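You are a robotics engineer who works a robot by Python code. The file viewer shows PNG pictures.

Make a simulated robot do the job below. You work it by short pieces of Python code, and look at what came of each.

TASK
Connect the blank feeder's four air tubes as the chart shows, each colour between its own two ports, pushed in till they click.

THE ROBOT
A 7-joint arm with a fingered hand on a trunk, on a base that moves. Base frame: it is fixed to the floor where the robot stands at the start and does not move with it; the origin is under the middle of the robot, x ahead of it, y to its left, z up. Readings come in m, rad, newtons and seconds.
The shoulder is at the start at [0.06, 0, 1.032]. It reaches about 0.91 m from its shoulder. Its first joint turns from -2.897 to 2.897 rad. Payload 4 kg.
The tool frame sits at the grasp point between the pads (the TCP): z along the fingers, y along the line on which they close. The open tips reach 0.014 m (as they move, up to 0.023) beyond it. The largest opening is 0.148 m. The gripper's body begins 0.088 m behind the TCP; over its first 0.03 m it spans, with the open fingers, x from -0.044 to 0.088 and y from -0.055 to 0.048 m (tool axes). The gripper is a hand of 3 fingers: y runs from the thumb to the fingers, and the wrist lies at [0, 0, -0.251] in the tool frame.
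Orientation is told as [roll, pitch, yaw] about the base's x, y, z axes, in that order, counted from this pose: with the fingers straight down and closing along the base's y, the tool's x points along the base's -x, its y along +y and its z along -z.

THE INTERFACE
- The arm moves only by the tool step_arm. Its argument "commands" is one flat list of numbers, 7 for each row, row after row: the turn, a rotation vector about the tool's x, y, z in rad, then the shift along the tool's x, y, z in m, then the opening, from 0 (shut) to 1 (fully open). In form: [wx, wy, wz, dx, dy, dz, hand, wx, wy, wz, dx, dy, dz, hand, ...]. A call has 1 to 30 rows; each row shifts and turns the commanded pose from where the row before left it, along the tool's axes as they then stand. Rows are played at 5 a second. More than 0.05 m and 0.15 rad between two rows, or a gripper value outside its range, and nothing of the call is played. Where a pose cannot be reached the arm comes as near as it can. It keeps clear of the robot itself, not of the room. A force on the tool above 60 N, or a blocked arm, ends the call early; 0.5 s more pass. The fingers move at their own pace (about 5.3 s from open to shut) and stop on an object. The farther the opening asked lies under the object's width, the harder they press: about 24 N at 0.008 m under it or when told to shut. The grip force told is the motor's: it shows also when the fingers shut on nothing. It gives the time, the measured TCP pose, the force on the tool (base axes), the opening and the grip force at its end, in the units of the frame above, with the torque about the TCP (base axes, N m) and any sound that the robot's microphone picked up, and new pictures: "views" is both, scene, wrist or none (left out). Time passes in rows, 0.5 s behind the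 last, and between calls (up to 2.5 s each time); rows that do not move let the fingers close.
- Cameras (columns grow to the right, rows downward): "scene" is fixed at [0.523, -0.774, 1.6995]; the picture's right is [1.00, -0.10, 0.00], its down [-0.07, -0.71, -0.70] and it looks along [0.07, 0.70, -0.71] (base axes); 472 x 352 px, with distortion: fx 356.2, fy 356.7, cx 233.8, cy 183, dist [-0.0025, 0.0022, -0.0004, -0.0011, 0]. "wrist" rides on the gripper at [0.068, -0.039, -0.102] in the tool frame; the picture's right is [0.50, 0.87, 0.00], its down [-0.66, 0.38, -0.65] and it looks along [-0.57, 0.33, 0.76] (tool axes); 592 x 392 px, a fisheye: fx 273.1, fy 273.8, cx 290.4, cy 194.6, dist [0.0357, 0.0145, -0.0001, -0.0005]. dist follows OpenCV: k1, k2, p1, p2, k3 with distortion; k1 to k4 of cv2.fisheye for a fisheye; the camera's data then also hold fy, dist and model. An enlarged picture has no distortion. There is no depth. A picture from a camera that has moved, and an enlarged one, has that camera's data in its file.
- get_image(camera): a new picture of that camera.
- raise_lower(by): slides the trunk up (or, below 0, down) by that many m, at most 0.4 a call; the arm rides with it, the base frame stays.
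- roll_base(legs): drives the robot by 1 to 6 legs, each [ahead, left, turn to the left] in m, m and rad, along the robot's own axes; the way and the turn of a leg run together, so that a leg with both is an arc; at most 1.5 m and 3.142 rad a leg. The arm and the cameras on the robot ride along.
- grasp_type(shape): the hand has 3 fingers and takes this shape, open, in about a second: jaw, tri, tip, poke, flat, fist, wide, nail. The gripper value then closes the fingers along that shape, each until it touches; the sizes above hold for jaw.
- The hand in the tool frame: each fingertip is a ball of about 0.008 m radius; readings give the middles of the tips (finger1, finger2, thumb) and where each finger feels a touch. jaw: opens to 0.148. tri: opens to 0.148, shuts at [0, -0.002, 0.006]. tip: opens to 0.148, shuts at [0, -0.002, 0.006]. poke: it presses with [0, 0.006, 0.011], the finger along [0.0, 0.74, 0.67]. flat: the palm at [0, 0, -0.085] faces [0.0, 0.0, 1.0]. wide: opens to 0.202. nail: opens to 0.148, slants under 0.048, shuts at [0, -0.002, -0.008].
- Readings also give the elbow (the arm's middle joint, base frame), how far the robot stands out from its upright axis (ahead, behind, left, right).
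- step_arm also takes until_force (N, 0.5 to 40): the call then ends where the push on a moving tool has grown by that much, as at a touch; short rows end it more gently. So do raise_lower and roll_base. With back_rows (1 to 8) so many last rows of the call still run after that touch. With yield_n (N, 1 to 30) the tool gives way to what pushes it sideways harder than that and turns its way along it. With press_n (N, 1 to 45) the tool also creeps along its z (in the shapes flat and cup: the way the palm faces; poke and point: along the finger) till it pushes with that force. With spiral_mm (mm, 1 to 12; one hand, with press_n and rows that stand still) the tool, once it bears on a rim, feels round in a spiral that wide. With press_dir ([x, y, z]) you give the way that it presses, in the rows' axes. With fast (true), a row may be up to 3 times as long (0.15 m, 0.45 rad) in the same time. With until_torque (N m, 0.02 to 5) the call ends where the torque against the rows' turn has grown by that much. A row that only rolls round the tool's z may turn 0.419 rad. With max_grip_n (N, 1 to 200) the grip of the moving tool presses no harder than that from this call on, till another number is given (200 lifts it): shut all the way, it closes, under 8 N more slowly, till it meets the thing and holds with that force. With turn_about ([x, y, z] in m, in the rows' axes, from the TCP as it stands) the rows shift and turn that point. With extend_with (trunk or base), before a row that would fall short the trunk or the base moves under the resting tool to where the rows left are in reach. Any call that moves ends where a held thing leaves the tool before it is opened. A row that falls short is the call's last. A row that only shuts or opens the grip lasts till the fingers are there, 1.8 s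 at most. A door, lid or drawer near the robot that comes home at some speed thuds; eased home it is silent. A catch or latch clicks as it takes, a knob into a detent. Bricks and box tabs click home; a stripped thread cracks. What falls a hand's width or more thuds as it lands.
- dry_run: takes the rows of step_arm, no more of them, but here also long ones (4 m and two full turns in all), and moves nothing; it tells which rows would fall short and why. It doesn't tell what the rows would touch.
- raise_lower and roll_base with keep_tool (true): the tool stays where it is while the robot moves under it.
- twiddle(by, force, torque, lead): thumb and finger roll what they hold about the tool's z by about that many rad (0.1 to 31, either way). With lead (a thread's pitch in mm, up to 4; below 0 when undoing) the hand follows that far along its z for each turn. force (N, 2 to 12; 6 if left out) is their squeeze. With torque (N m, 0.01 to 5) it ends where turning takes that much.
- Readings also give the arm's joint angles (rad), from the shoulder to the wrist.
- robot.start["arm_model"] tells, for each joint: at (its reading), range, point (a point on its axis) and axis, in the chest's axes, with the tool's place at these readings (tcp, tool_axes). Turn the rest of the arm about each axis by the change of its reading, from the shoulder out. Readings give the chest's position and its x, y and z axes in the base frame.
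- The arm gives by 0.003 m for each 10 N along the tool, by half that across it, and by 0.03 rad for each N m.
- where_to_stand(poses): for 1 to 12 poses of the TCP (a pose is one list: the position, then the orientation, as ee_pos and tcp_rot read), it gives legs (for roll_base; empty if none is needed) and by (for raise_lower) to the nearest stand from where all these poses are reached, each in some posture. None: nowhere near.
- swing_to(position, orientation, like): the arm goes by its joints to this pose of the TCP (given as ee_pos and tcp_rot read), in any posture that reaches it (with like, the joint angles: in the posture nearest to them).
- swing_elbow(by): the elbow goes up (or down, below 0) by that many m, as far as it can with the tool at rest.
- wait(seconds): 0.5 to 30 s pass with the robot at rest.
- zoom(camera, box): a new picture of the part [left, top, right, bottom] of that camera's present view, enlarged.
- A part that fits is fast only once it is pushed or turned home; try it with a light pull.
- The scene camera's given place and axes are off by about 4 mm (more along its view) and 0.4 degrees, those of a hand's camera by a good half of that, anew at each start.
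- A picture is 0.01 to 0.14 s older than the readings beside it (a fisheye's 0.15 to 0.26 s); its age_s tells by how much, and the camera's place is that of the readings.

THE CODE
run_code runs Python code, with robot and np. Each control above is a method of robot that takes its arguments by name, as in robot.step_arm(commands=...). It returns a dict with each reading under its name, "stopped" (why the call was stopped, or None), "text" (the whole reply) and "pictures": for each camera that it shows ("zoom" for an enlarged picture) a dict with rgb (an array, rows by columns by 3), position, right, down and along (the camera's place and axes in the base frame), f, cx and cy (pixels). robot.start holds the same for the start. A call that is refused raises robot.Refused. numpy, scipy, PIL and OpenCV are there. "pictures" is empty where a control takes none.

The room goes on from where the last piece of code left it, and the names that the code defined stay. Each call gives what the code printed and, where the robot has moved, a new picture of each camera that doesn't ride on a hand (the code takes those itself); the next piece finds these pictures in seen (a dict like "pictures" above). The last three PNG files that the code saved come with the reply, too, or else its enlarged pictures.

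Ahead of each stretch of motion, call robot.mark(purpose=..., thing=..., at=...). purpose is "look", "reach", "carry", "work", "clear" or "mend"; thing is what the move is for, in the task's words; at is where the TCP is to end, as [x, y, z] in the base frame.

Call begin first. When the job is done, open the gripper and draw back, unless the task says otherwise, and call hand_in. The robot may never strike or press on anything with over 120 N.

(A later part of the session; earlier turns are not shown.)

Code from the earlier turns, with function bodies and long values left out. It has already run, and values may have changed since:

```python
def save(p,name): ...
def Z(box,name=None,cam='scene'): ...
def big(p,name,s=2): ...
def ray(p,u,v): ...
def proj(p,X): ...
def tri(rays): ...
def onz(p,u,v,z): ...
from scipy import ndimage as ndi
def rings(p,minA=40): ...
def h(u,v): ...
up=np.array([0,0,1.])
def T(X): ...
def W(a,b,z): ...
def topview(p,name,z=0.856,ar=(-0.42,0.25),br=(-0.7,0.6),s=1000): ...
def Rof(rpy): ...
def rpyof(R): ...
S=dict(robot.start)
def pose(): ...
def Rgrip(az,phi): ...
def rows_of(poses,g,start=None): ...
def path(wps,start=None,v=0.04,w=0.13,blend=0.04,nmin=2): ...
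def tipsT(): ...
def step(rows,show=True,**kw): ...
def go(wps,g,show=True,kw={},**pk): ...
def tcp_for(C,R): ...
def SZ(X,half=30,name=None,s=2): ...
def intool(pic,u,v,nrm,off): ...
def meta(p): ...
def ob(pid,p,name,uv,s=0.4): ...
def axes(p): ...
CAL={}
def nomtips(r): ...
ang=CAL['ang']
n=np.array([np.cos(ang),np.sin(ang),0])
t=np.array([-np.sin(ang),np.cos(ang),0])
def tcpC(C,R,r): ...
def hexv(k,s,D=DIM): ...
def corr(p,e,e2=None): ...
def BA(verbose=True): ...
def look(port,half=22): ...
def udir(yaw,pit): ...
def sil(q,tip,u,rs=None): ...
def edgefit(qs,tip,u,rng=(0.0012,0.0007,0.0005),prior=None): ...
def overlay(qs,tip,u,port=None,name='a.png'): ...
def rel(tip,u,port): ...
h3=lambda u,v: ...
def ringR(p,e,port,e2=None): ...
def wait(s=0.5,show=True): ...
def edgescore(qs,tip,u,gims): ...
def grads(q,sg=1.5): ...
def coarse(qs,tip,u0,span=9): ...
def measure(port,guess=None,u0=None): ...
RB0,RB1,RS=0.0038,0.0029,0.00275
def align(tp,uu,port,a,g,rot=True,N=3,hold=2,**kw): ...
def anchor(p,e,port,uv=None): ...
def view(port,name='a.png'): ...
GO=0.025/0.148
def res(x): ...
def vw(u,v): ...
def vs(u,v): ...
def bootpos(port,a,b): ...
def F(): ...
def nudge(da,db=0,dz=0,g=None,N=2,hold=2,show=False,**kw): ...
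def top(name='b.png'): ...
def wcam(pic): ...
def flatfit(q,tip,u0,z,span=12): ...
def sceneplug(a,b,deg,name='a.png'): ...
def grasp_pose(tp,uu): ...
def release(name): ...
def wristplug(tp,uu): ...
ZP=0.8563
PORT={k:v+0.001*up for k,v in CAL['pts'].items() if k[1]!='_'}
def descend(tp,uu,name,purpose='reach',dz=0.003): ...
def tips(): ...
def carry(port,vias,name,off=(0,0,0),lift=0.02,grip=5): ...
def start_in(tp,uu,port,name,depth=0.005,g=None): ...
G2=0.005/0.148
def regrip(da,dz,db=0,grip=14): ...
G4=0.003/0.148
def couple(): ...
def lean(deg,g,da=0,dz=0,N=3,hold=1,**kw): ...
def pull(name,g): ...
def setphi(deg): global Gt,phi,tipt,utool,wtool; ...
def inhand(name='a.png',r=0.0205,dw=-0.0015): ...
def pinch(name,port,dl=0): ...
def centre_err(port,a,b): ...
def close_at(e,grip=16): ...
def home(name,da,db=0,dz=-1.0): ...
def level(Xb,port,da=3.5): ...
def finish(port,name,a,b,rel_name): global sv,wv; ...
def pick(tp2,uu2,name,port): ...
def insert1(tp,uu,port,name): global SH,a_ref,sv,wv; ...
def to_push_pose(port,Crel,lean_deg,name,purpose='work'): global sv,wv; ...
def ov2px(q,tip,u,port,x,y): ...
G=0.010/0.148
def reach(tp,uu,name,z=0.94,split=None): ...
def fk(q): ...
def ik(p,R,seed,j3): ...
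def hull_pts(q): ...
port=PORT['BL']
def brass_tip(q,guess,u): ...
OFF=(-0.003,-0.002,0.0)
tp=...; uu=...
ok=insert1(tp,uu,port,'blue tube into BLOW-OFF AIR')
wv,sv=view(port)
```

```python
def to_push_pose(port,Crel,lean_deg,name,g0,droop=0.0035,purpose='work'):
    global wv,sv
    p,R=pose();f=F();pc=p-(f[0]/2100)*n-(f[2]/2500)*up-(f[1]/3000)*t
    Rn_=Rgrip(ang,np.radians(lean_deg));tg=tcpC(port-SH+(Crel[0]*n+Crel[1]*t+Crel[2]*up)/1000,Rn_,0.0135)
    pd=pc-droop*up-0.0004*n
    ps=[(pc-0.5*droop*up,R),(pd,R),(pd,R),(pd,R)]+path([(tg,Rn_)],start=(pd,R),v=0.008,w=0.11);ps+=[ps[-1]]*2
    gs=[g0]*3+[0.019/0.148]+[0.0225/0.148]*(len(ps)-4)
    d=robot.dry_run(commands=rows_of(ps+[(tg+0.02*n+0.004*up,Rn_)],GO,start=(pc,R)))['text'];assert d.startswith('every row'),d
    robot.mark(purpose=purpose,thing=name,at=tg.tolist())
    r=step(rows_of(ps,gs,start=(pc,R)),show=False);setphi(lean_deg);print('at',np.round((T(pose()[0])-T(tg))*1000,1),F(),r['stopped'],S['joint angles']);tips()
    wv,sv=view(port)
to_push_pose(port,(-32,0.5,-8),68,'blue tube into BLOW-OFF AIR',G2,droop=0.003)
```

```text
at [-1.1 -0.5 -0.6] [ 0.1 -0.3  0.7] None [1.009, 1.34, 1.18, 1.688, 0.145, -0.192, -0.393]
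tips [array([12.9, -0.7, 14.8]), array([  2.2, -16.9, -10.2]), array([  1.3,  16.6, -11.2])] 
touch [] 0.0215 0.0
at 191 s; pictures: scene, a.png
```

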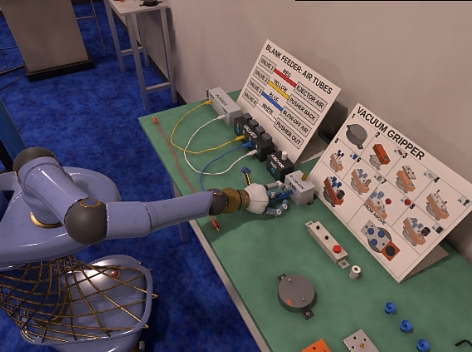

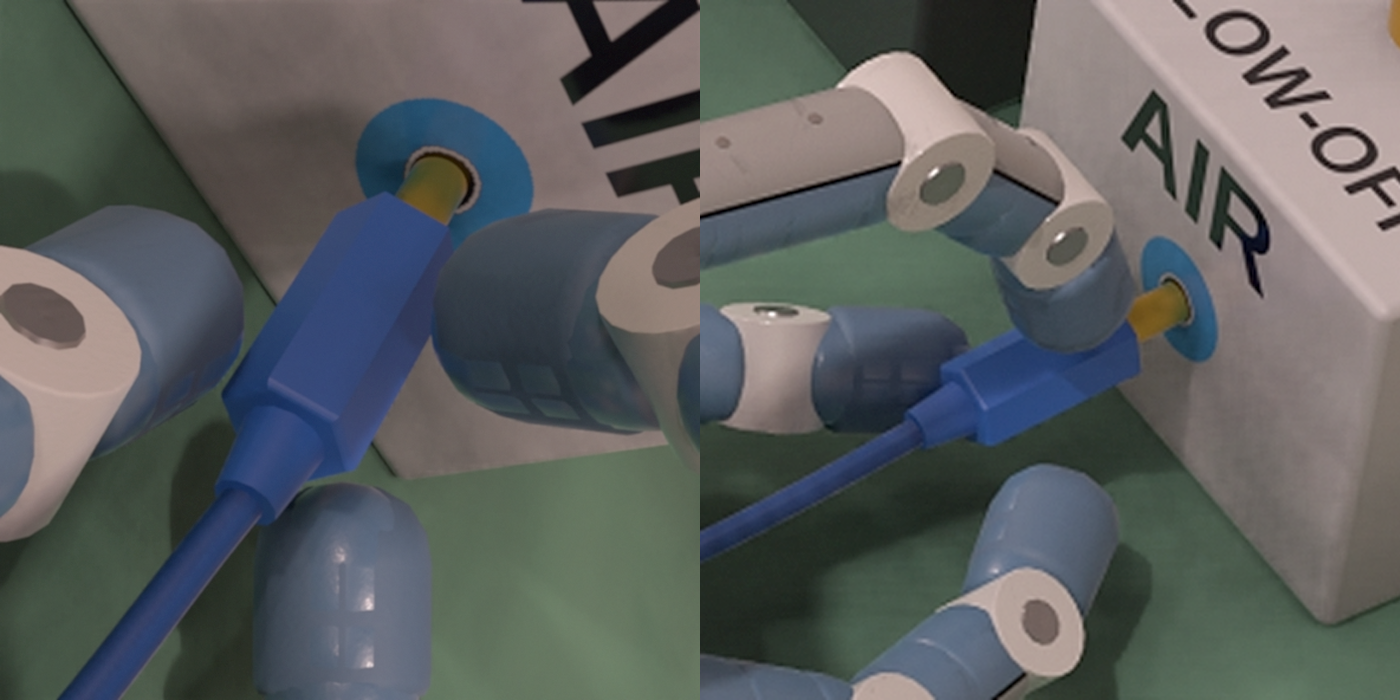

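```python
def close_at(e,grip=16):
    p,R=pose();d=(e[0]*n+(e[1]+0.4)*t+e[2]*up)/1000
    r=step(rows_of([(p+d,R)]*4,[0.0225/0.148]*2+[G4]*2),show=False,max_grip_n=grip);print('closed',np.round(T(pose()[0])*1000,1),F(),couple());tips()
def grip_level(port,a,b):
    global wv,sv
    e,Xb=centre_err(port,a,b);assert np.abs(e).max()<4.5 and (Xb-port)[2]>-0.0095
    close_at(e);level(Xb,port);wv,sv=view(port)
grip_level(port,(245,503),(915,428))
```

```text
boot-port [-44.3303   0.1471  -4.8468] gap 0.3126964390306213
C now [-33.1013  -1.0721  -7.5968] move [ 0.7137  1.1796 -0.079 ] sh [0.0019 0.0028 0.0007]
closed [ -37.2 -219.8  880. ] [0.3 0.  0.7] [ 0.   -0.07  0.05]
tips [array([10.2,  0.1, 10.5]), array([  2. , -11.9,  -7.3]), array([ 2.3, 10.9, -7.6])] 
touch [array([12.3, -0.7,  5.9]), array([ 2.8, -7.2, -5. ]), array([ 1.4,  5.3, -6.5])] 0.0134 16.3
T [ -35.9 -222.3  881.5] F [-3.6  1.1 -0.1] grip 0.0134 16.1 []
couple [-0.03  0.   -0.02]
tips [array([10.1, -0.1,  9.8]), array([  2. , -11.9,  -7.3]), array([ 2.3, 10.9, -7.6])] 
touch [array([ 9.7, -0.3,  5.1]), array([ 2.7, -6.3, -4.4]), array([ 2.2,  5.5, -5. ])] 0.0134 16.1
at 194 s; pictures: scene, a.png
```

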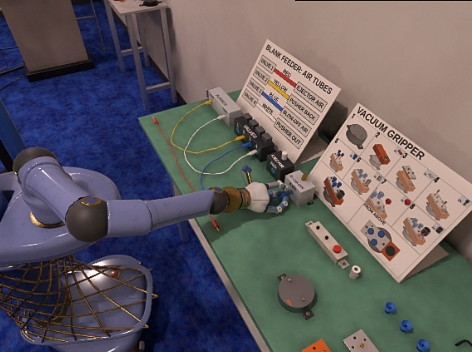

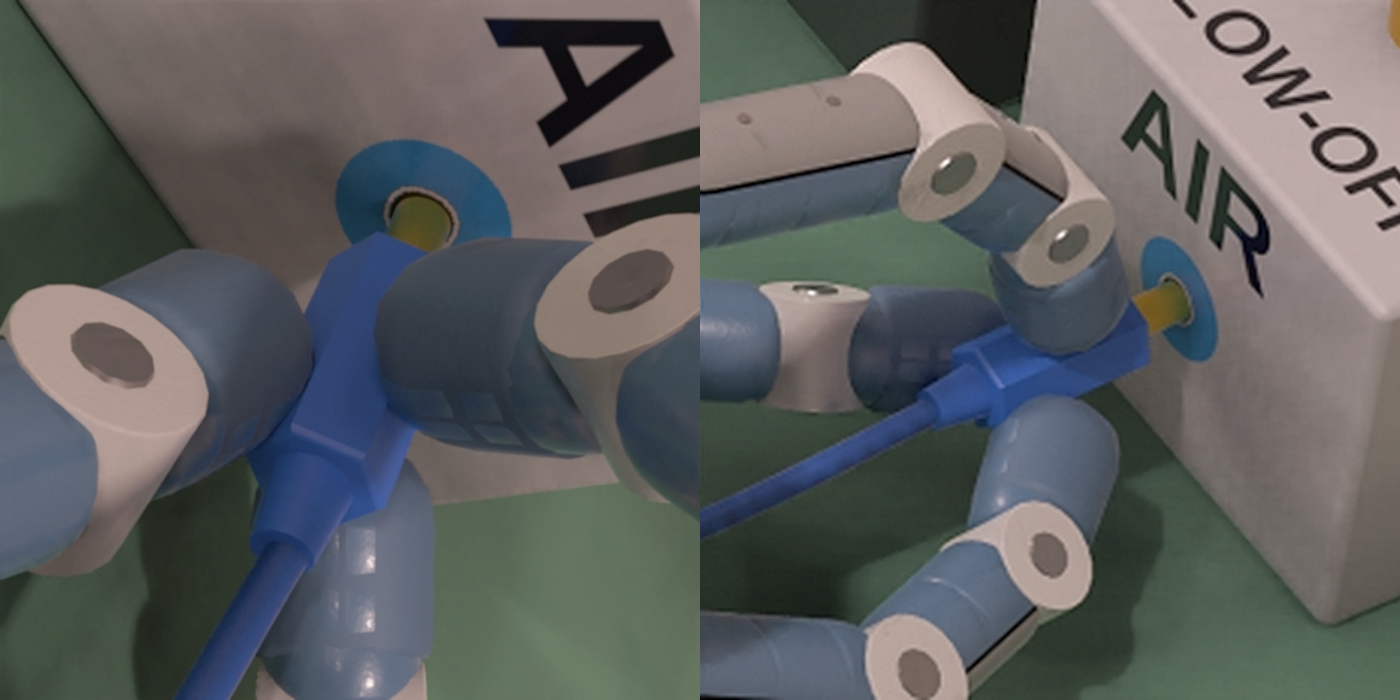

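```python
print(finish(port,'blue tube into BLOW-OFF AIR',(282,551),(929,408),'blue tube, right end'));print(S['joint angles'],S['elbow'])
```

```text
boot-port [-43.7977  -1.5823   0.5412] gap 0.04600588899611445
T [ -22.7 -221.4  883. ] F [-12.8   1.2   3.9] grip 0.0147 15.8 ['heard: snap']
couple [-0.   -0.06  0.02]
tips [array([ 8.4, -0.4, 10.2]), array([ 0.8, -9.8, -8.7]), array([ 2.3, 10.9, -7.6])] 
touch [array([10.9, -0.2,  4.7]), array([ 0.8, -6.3, -4.9]), array([ 1.8,  6.9, -5.6])] 0.0147 15.8
T [ -23.5 -220.8  881.9] F [ 3.3 -0.8  3.1] grip 0.0143 15.7 []
released [0.2 0.2 1.3] 0.0253 None None
True
[1.035, 1.272, 1.19, 1.74, 0.171, -0.195, -0.363] [0.2562, -0.2607, 1.1173]
at 199 s; pictures: scene, a.png, b.png
```

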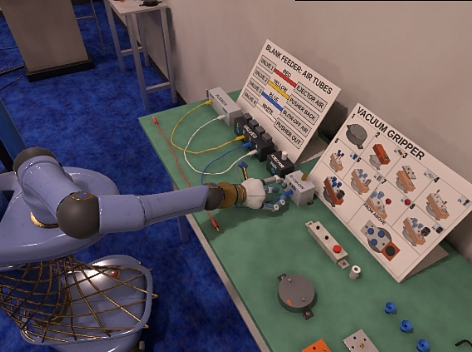

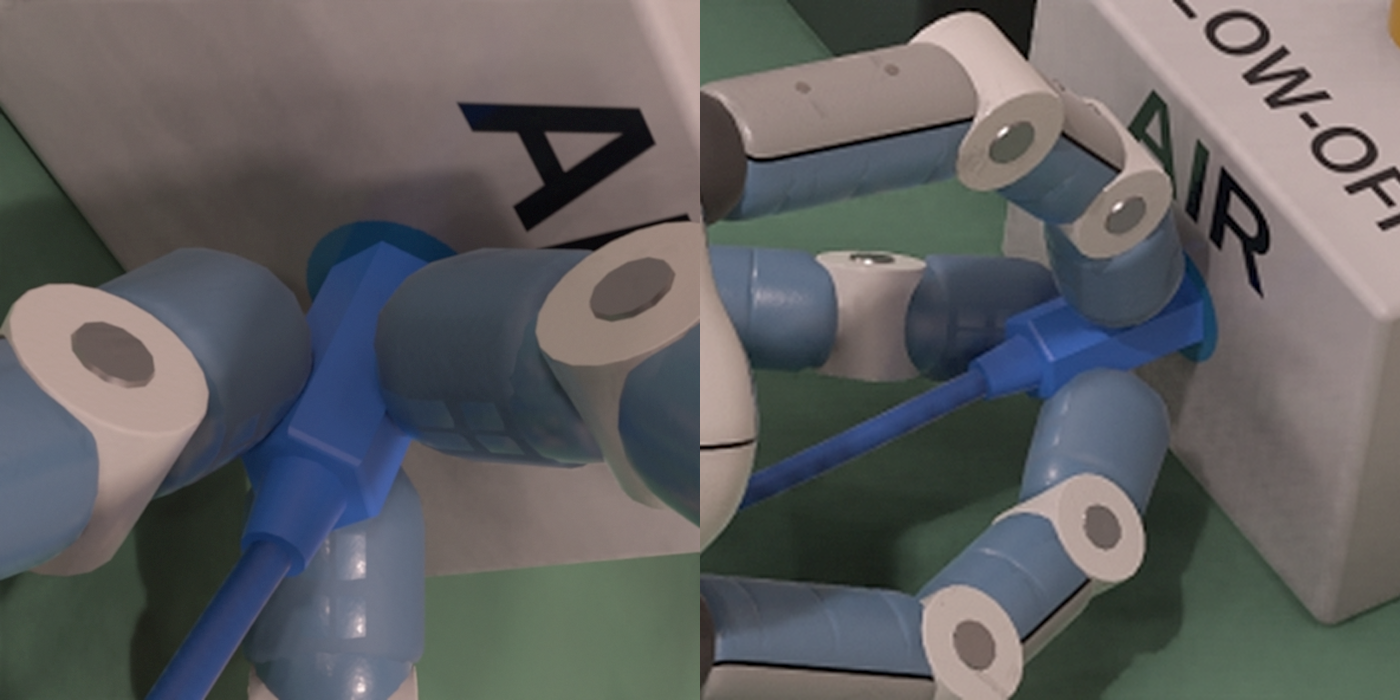

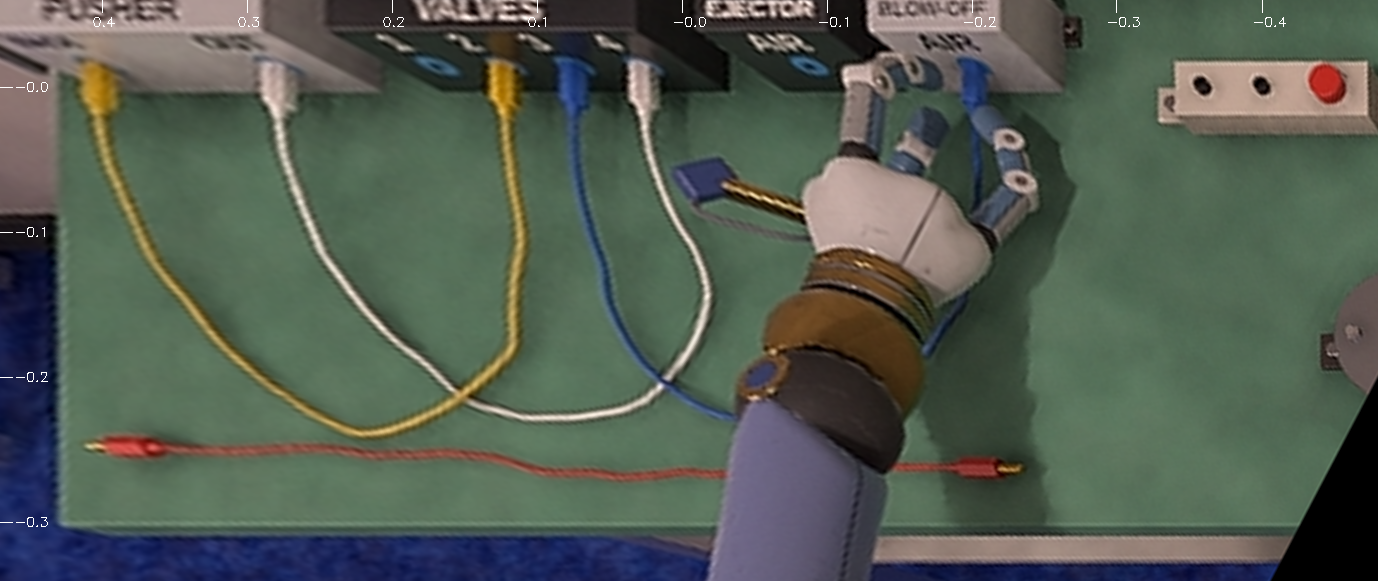

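```python
tp,uu=sceneplug(-0.263,-0.234,-91,'c.png')
setphi(54)
tp=tp-0.002*n-0.001*t
reach(tp,uu,'red tube, right end')
tp2,uu2=wristplug(tp,uu)
```

```text
plug tip [-263.  -236.7  855.1] dir -89.0 rms 0.79
17 every row is in reach
err [ 0.9 -2.2  0.1] [0.627, 0.979, 1.162, 2.025, 1.365, -1.71, 0.372] elbow [-0.4823 -0.155   1.206 ] None None
plug tip [-266.4 -237.7  856.3] dir -91.5 rms 1.95
at 203 s; pictures: scene, c.png, a.png, b.png
```

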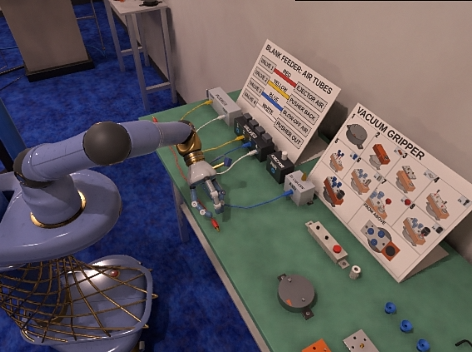

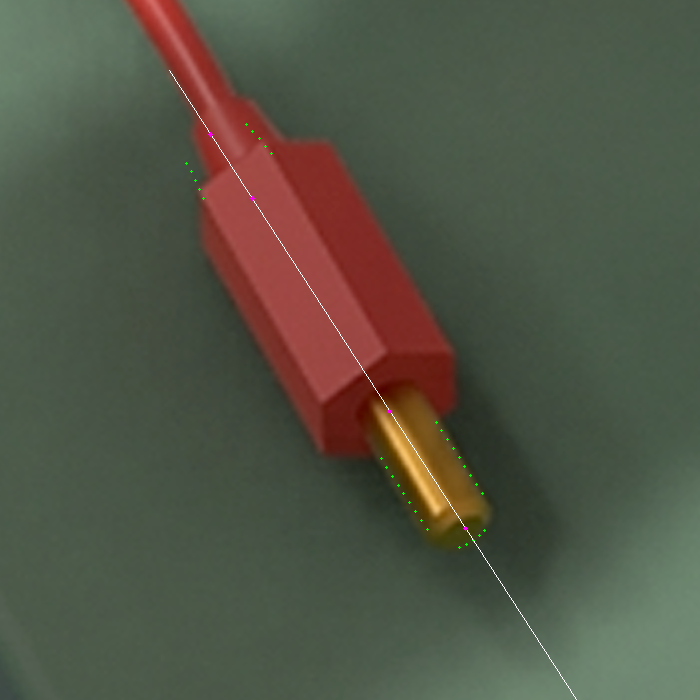

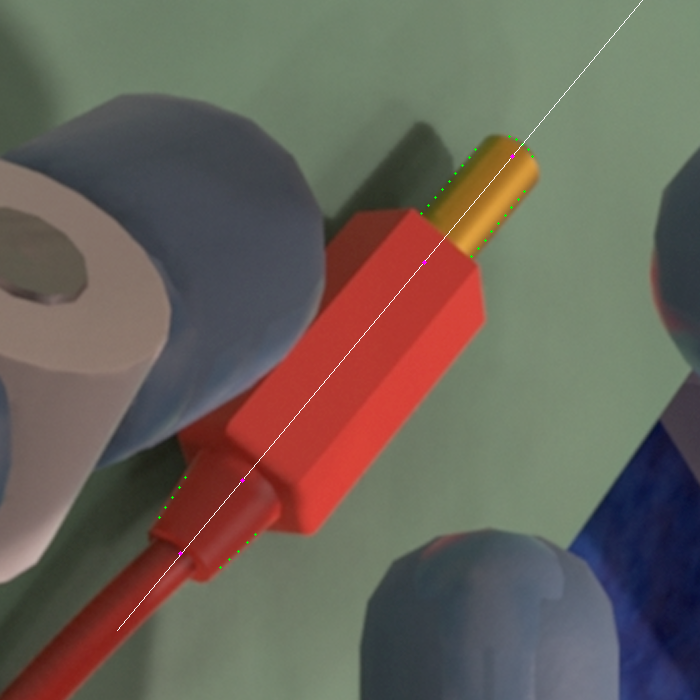

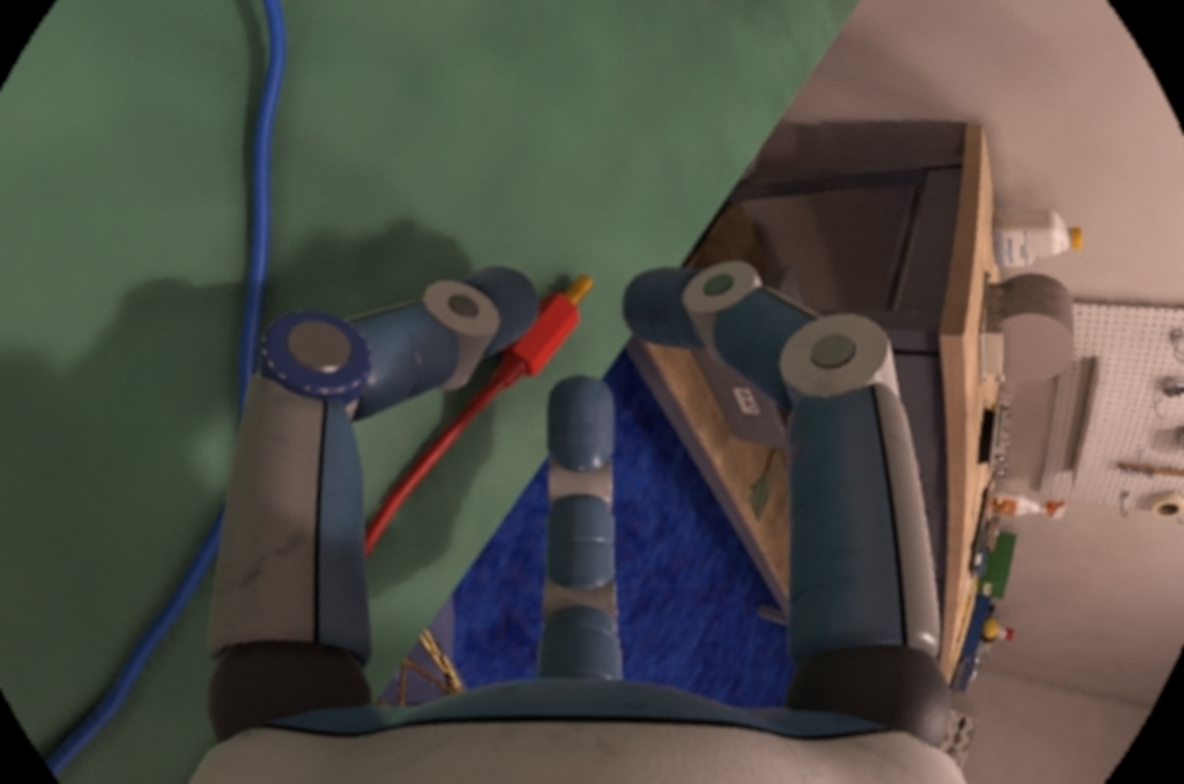

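```python
port=PORT['EJ']
pick(tp2,uu2,'red tube, right end',port)
tc=S.get('touch');assert tc and tc[1] is not None and tc[2] is not None and S['finger_force']>2
OFF=(-0.0025,-0.003,0.0015)
if carry(port,[(-0.19,-0.16,0.935,-60),(-0.09,-0.118,0.92,-10)],'red tube, right end',off=OFF,lift=0):
    top()
    tp,uu,M_=measure(port)
```

```text
down [ 2.4  2.6 -2.2] [ 1.7 -0.3  6. ] None
tips [array([17. ,  0.2, 13.2]), array([ -0.6, -18.3, -10.9]), array([ -2.1,  17. , -10.5])] 
touch [None, array([ -1.1, -20.9, -19.8]), array([  2.7,  15.3, -19.2])] 0.0249 0.0
tip from pinch centre [37.3 -1.3 -1.5]
pinch [0.2 0.1 0.7]
tips [array([9.9, 0.1, 6.1]), array([  0.9, -13.8,  -9.4]), array([ 0.4, 12.4, -9. ])] 
touch [None, array([ 0.1, -8.1, -9.3]), array([  2.1,   7.3, -12.4])] 0.0144 2.5
tip from pinch centre [35.9 -1.1 -2. ]
lift [ 0.   0.3 -0.2] None
tips [array([9.9, 0.1, 6.1]), array([ -0.4, -13.4,  -9.3]), array([ 0.4, 12.4, -9. ])] 
touch [None, array([ 0.1, -6.3, -9.1]), array([-0.2,  6.2, -9.5])] 0.0148 2.9
tip from pinch centre [36.5 -1.2 -2. ]
19 every row is in reach
carried [-0.6  0.7 -0.5] [ 0.1  0.7 -0.3] [0.845, 1.065, 1.148, 1.887, 0.808, -0.379, -0.675] None None
tips [array([8.2, 0.2, 6.4]), array([  0.3, -13.7, -10.5]), array([ 0.4, 12.4, -9. ])] 
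touch [None, array([ -0.1,  -8.1, -10.6]), array([  1.2,   6.3, -10.6])] 0.0126 2.9
anchor [2.8 3.6 0.7] 0.75 gap 0.24
tip-port mm a,b,z [-9.77 -1.53 -0.91] yaw,pitch deg [-2.37 -0.33]
tip-port mm a,b,z [-10.02  -1.87  -1.35] yaw,pitch deg [-2.23 -0.33]
rms 2.01 in grip frame [ 0.038  -0.0042 -0.0152] [ 0.9992 -0.0369 -0.0129]
at 211 s; pictures: scene, c.png, b.png, a.png
```

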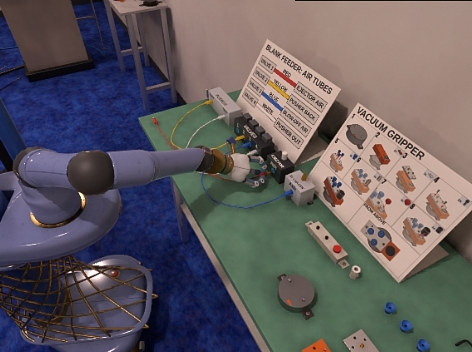

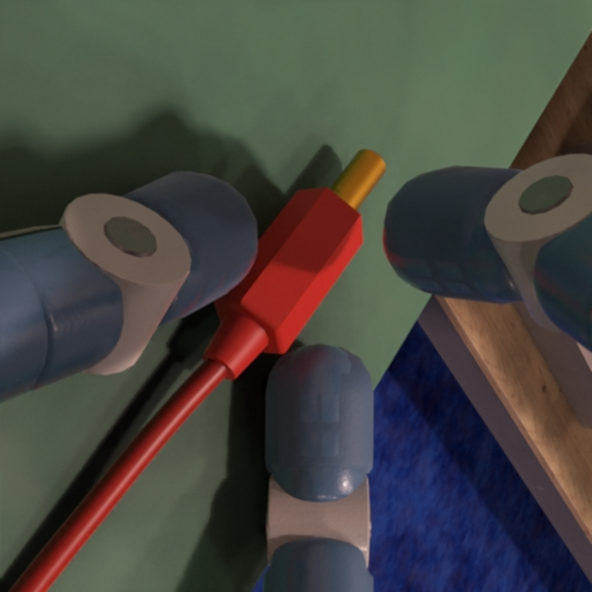

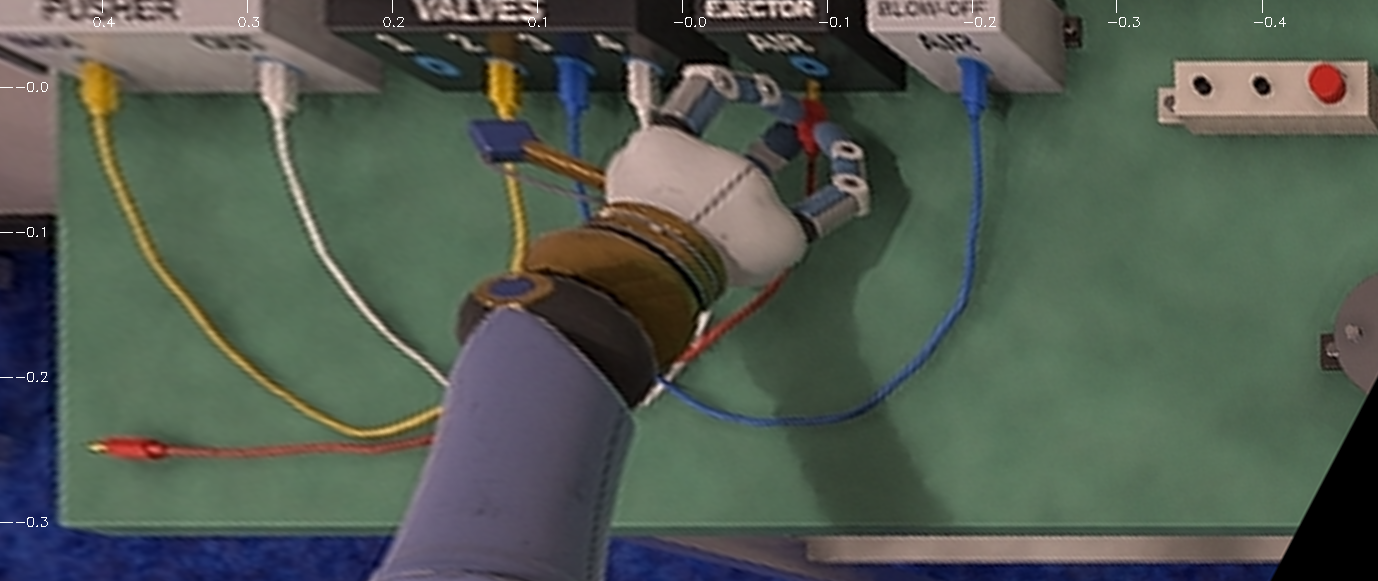

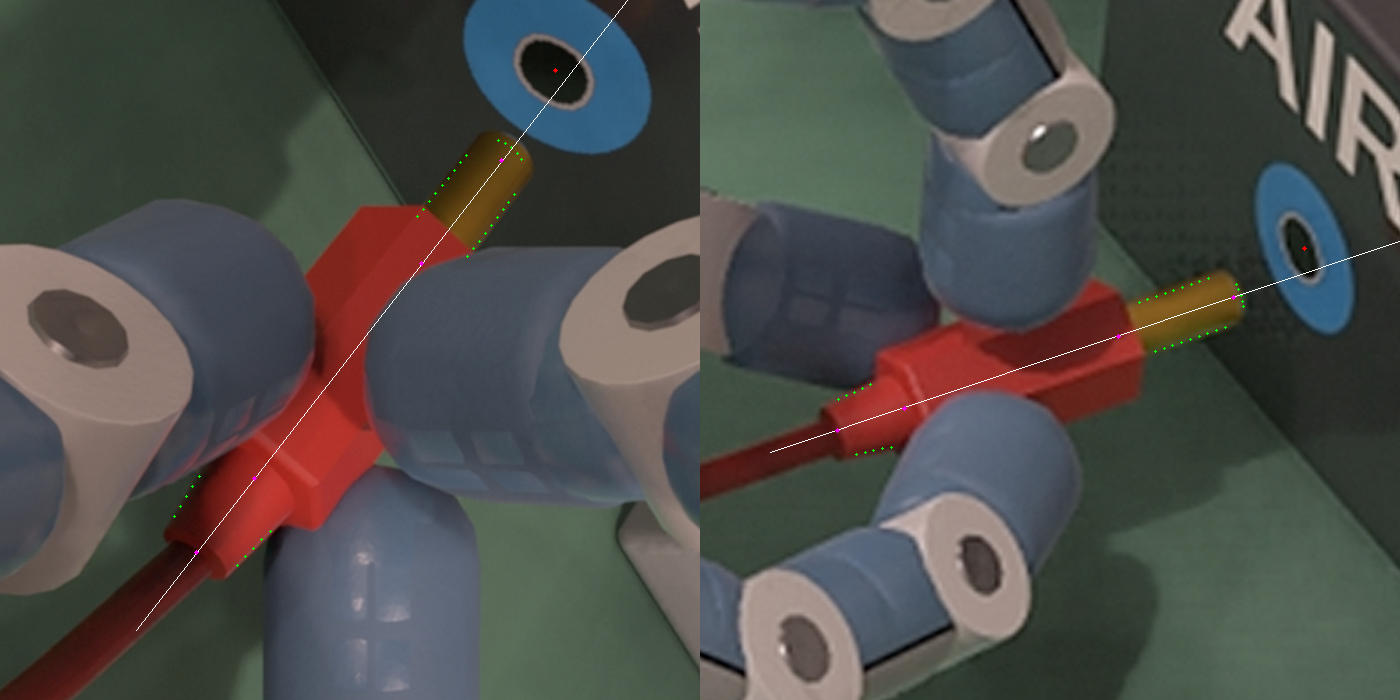

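```python
def insert1(tp,uu,port,name):
    global a_ref,SH,wv,sv
    p,R=pose();a_ref=(tp-port)@n-(p-port)@n;SH=M_[2]['position']-corr(M_[0],CAL['ew'])['position']
    start_in(tp,uu,port,name,depth=0.005)
    wv,sv=view(port,'b.png')
    if F()[0]<-3.5: print('RESISTS');return False
    return True
ok=insert1(tp+0.0002*(t+up)+0.0003*n,uu,port,'red tube into EJECTOR AIR')
```

```text
in [1.7 0.8 2.6] [-2.1  0.1 -0.4] None
tips [array([ 8.7, -1.1,  5. ]), array([  0.9, -13.6,  -9. ]), array([ 0.4, 12.4, -9. ])] 
touch [None, array([ 0.2, -7.4, -9.7]), array([  0.7,   5.6, -10.5])] 0.0126 5.0
at 213 s; pictures: scene, b.png
```

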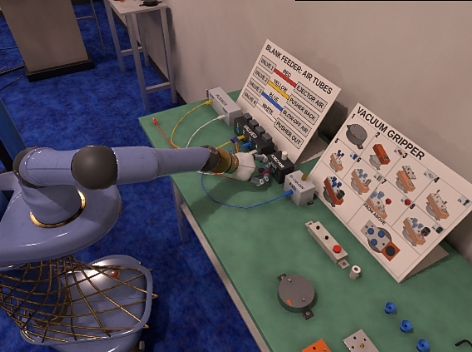

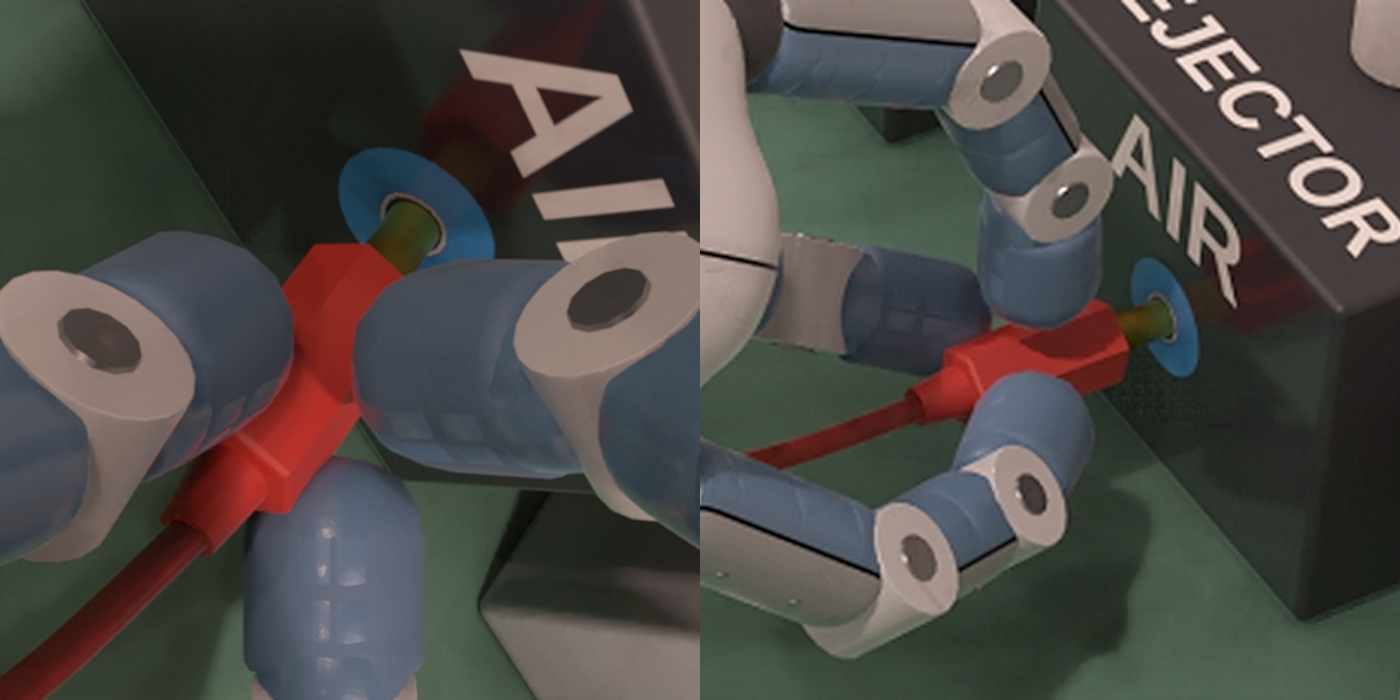

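```python
def upd_SH(port):
    global SH
    q=wcam(wv);qa,_=anchor(q,np.zeros(6),port);sh=qa['position']-q['position'];d=port-q['position'];d/=np.linalg.norm(d)
    SH=sh+d*((SH-sh)@d);print('SH',np.round([SH@n,SH@t,SH[2]],4))
upd_SH(port)
to_push_pose(port,(-31.5,1.0,-7.3),68,'red tube into EJECTOR AIR',G,droop=0.0045)
```

```text
SH [ 0.0001  0.0027 -0.0012]
at [-1.7 -1.8 -1.1] [-0.3  0.   0.4] None [0.955, 1.463, 1.325, 1.922, 0.325, -0.546, -0.642]
tips [array([12.6, -0.2, 15.6]), array([  1.6, -17.6, -10.1]), array([  2.2,  15.5, -11.3])] 
touch [] 0.0218 0.1
at 216 s; pictures: scene, a.png
```

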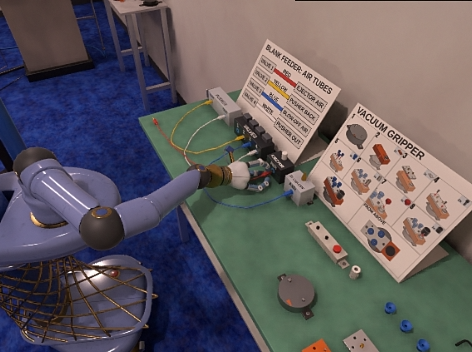

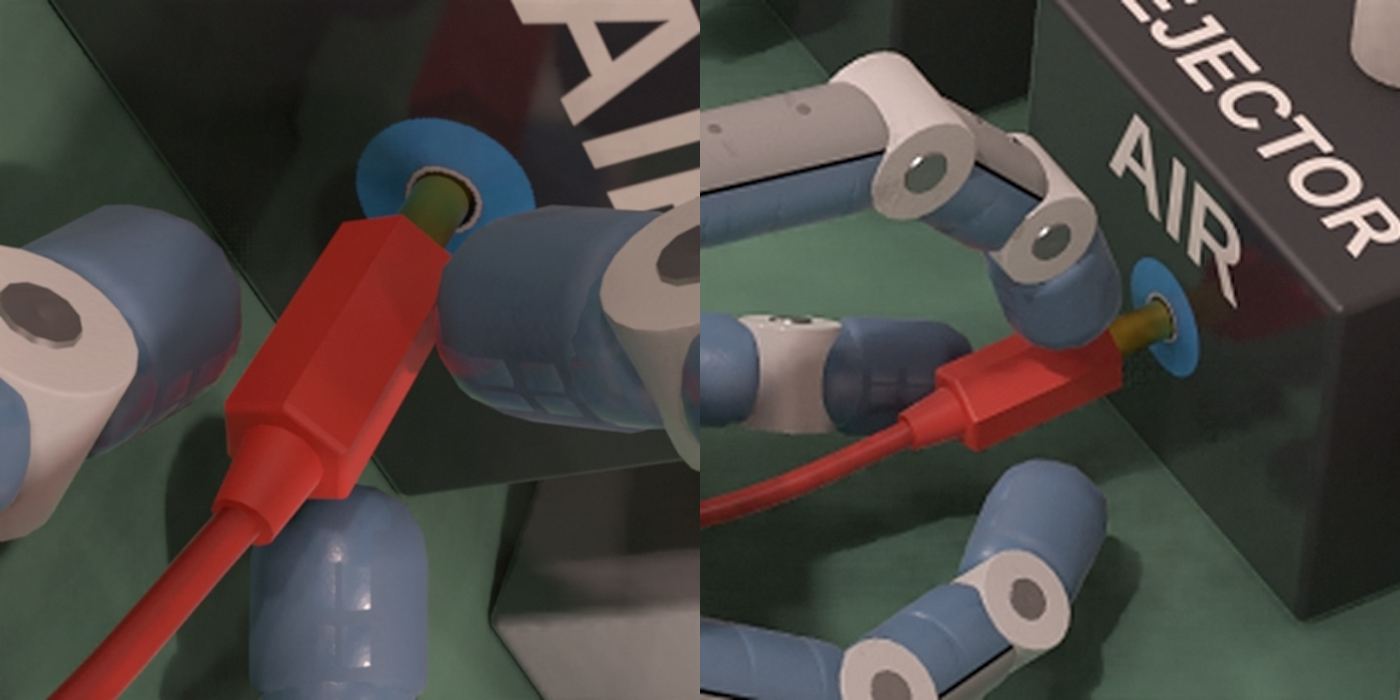

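```python
grip_level(port,(242,523),(907,431))
```

```text
boot-port [-44.6574   1.0345  -4.6594] gap 0.550906715558075
C now [-31.5227   0.255   -7.5719] move [-1.1896  0.5028  0.025 ] sh [ 0.0018  0.0037 -0.0004]
closed [ -38.2 -112.2  878.4] [-0.1  0.3  0.7] [-0.   -0.06 -0.03]
tips [array([11.2, -0.5, 11.7]), array([  2.7, -10.1,  -7.4]), array([ 2.9,  9.7, -8.2])] 
touch [array([10.9, -0.7,  6.7]), array([ 2.5, -6.4, -3.6]), array([ 1.8,  6.2, -3.6])] 0.0109 13.4
T [ -35.1 -111.9  881.8] F [-4.   1.1  0.5] grip 0.011 16.6 []
couple [-0.02 -0.   -0.  ]
tips [array([ 9.8, -1.3, 11.1]), array([ 2.6, -9. , -5.8]), array([ 2.9,  9.7, -8.2])] 
touch [array([9.6, 0.1, 6.4]), array([ 2.2, -5.3, -4.4]), array([ 3.1,  6.7, -4.3])] 0.011 16.6
at 220 s; pictures: scene, a.png
```

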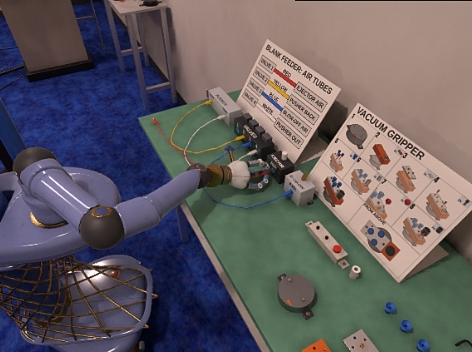

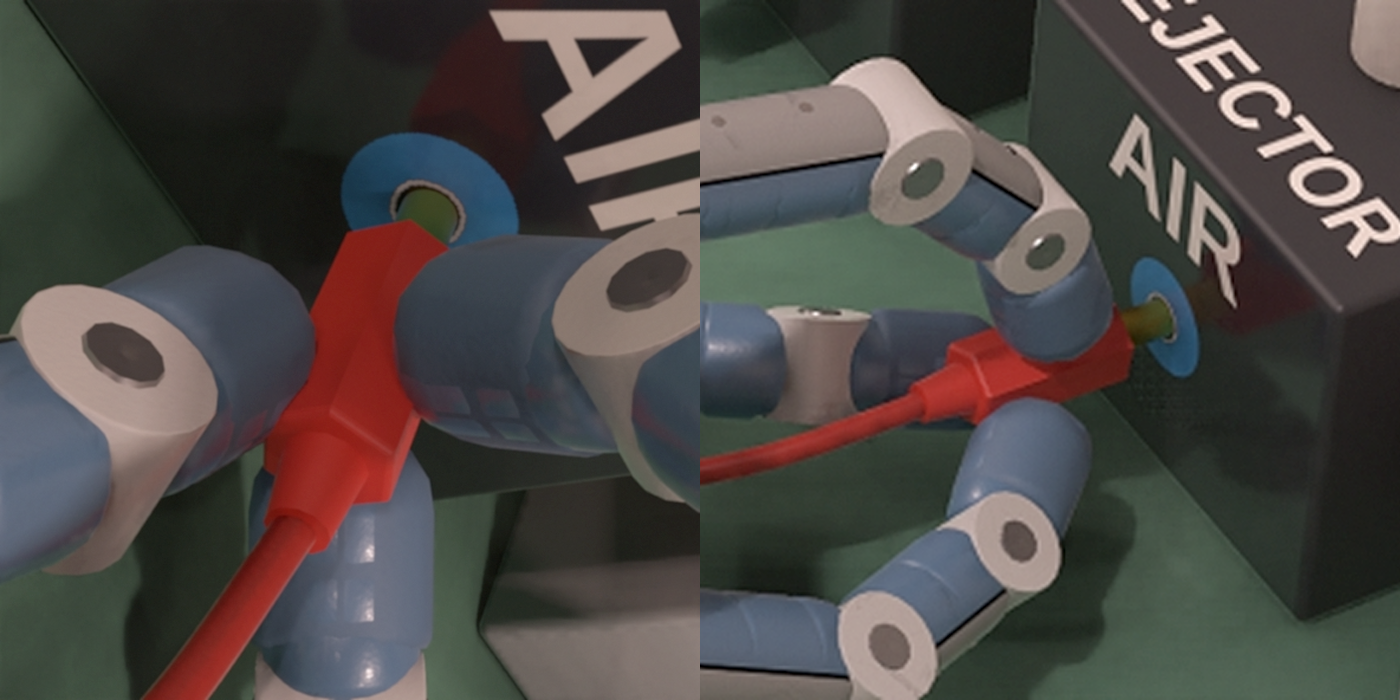

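```python
print(finish(port,'red tube into EJECTOR AIR',(297,533),(918,402),'red tube, right end'))
```

```text
boot-port [-44.2182  -0.3413   1.9997] gap 0.12192202851673564
T [ -25.3 -112.2  881.2] F [-13.9   0.3   2.5] grip 0.0111 15.9 ['heard: snap']
couple [ 0.01 -0.05 -0.01]
tips [array([ 9.8,  0.1, 10.8]), array([ 1.9, -8.9, -7.5]), array([ 2.9,  9.7, -8.2])] 
touch [array([11.7, -0.3,  6.4]), array([ 2.2, -5.4, -3.8]), array([ 3.7,  6.5, -4.6])] 0.0111 15.9
T [ -25.5 -112.   879.7] F [2.3 1.1 2.5] grip 0.0111 16.2 []
released [-0.2  1.4 -0.8] 0.0251 None None
True
at 225 s; pictures: scene, a.png, b.png
```

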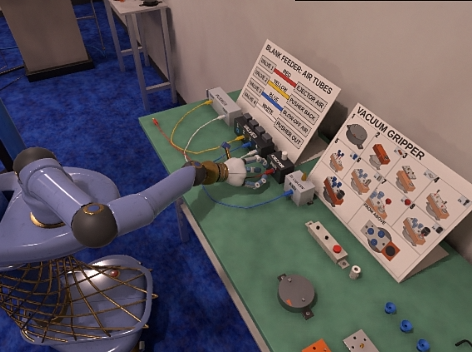

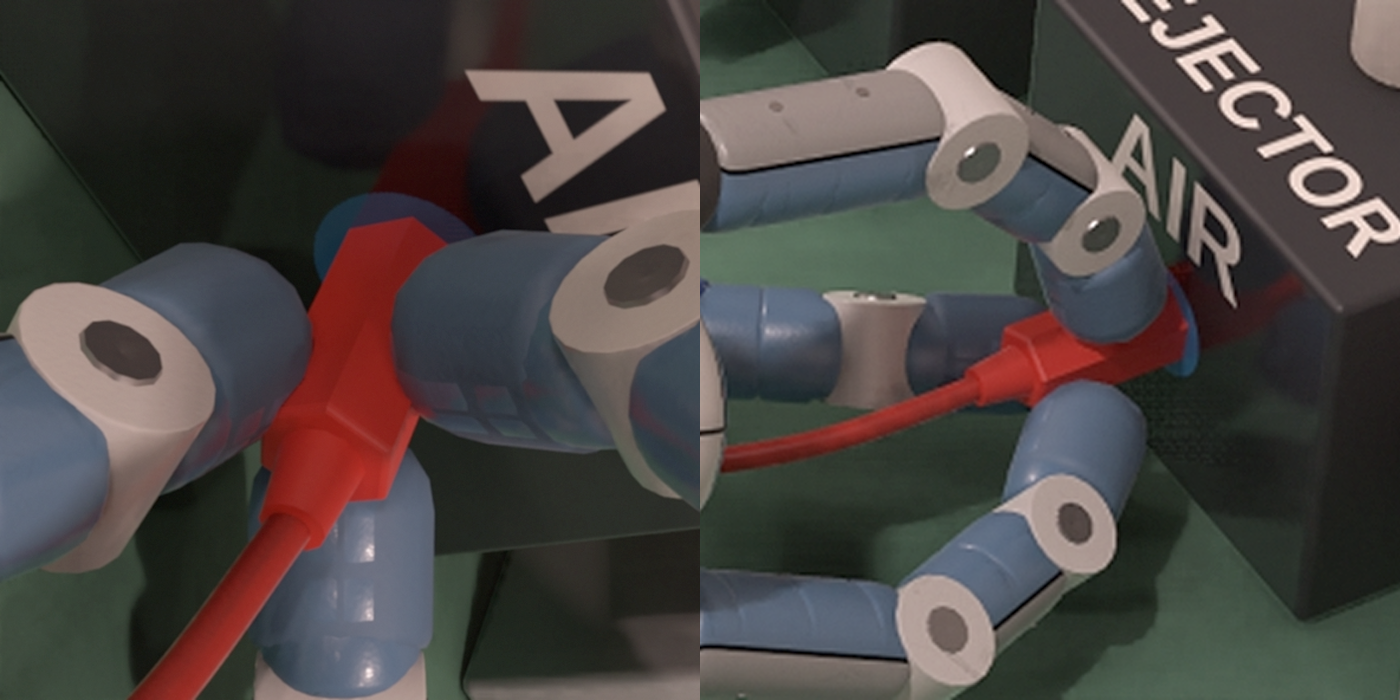

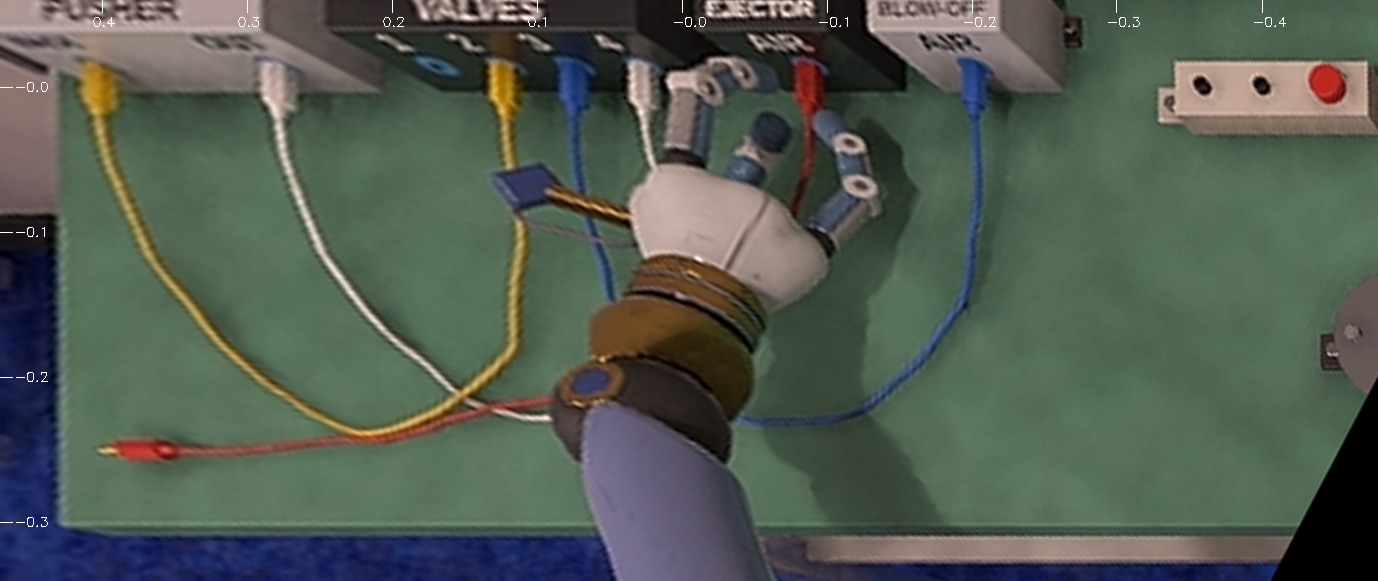

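```python
import inspect
setphi(54)
r=sceneplug(-0.249,0.403,89,'a.png')
print(r, T(r[0]))
print(S['joints'] if 'joints' in S else S.keys())
```

```text
plug tip [-249.9  392.7  855.1] dir 86.0 rms 1.78
(array([0.3214, 0.4544, 0.8551]), array([-0.3103,  0.9506,  0.    ])) [-0.2499  0.3927  0.8551]
dict_keys(['stopped', 'text', 't', 'ee_pos', 'tcp_rot', 'wrist_force', 'moment', 'grip_width', 'finger_force', 'shape', 'fingertips', 'joint angles', 'elbow', "joints allow a turn about the tool's z of", 'trunk travel left (down, up)', 'robot x, y, heading', 'stands out', 'chest position', 'chest axes', 'pictures'])
at 225 s; pictures: a.png
```

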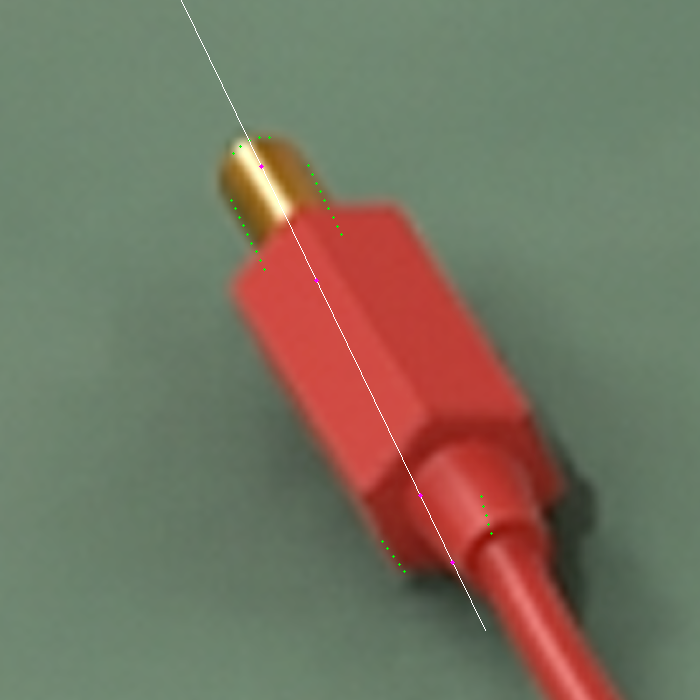

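```python
tp,uu=sceneplug(-0.250,0.393,92.5,'a.png')
print(ZP, S['joint angles'], T(S['elbow']))
```

```text
plug tip [-249.9  392.2  855.1] dir 85.7 rms 2.27
0.8563 [0.99, 1.408, 1.34, 1.974, 0.344, -0.548, -0.616] [-0.5638 -0.2528  1.0792]
at 225 s; pictures: a.png
```

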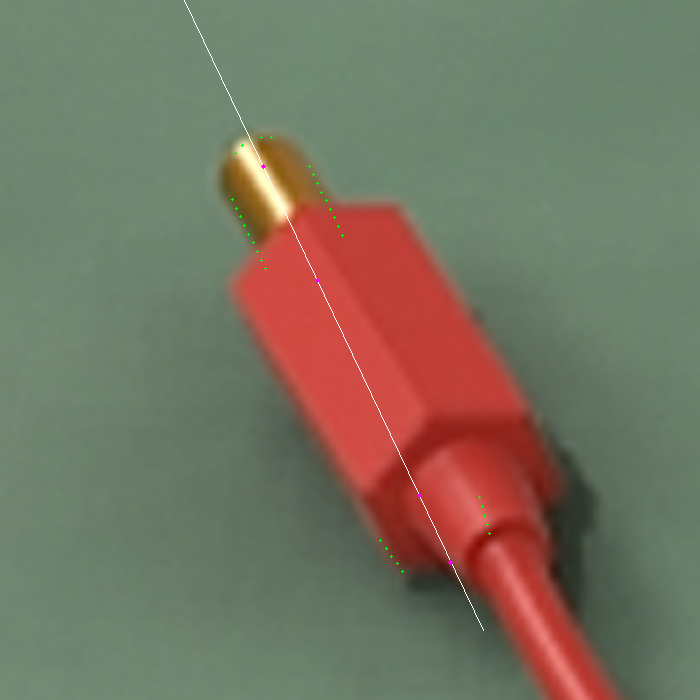

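```python
tip=W(-0.250,0.393,ZP);u0=udir(ang+np.radians(92.5),0);q=corr(SZ(tip-0.024*u0,20),CAL['es'])
print(q['rgb'].shape)
k=q['rgb'].shape[0]/700
A=onz(q,258*k,170*k,0.8551);B=onz(q,503*k,557*k,0.8551)
uu=(A-B)/np.linalg.norm(A-B);print(T(A),T(B),np.linalg.norm(A-B),np.degrees(np.arctan2(uu[1],uu[0])-ang))
overlay([q],A,uu)
```

```text
(351, 472, 3)
[-0.2631  0.4613  0.8551] [-0.2619  0.2911  0.8551] 0.17025419576144465 90.37853569997957
at 225 s; pictures: a.png
```

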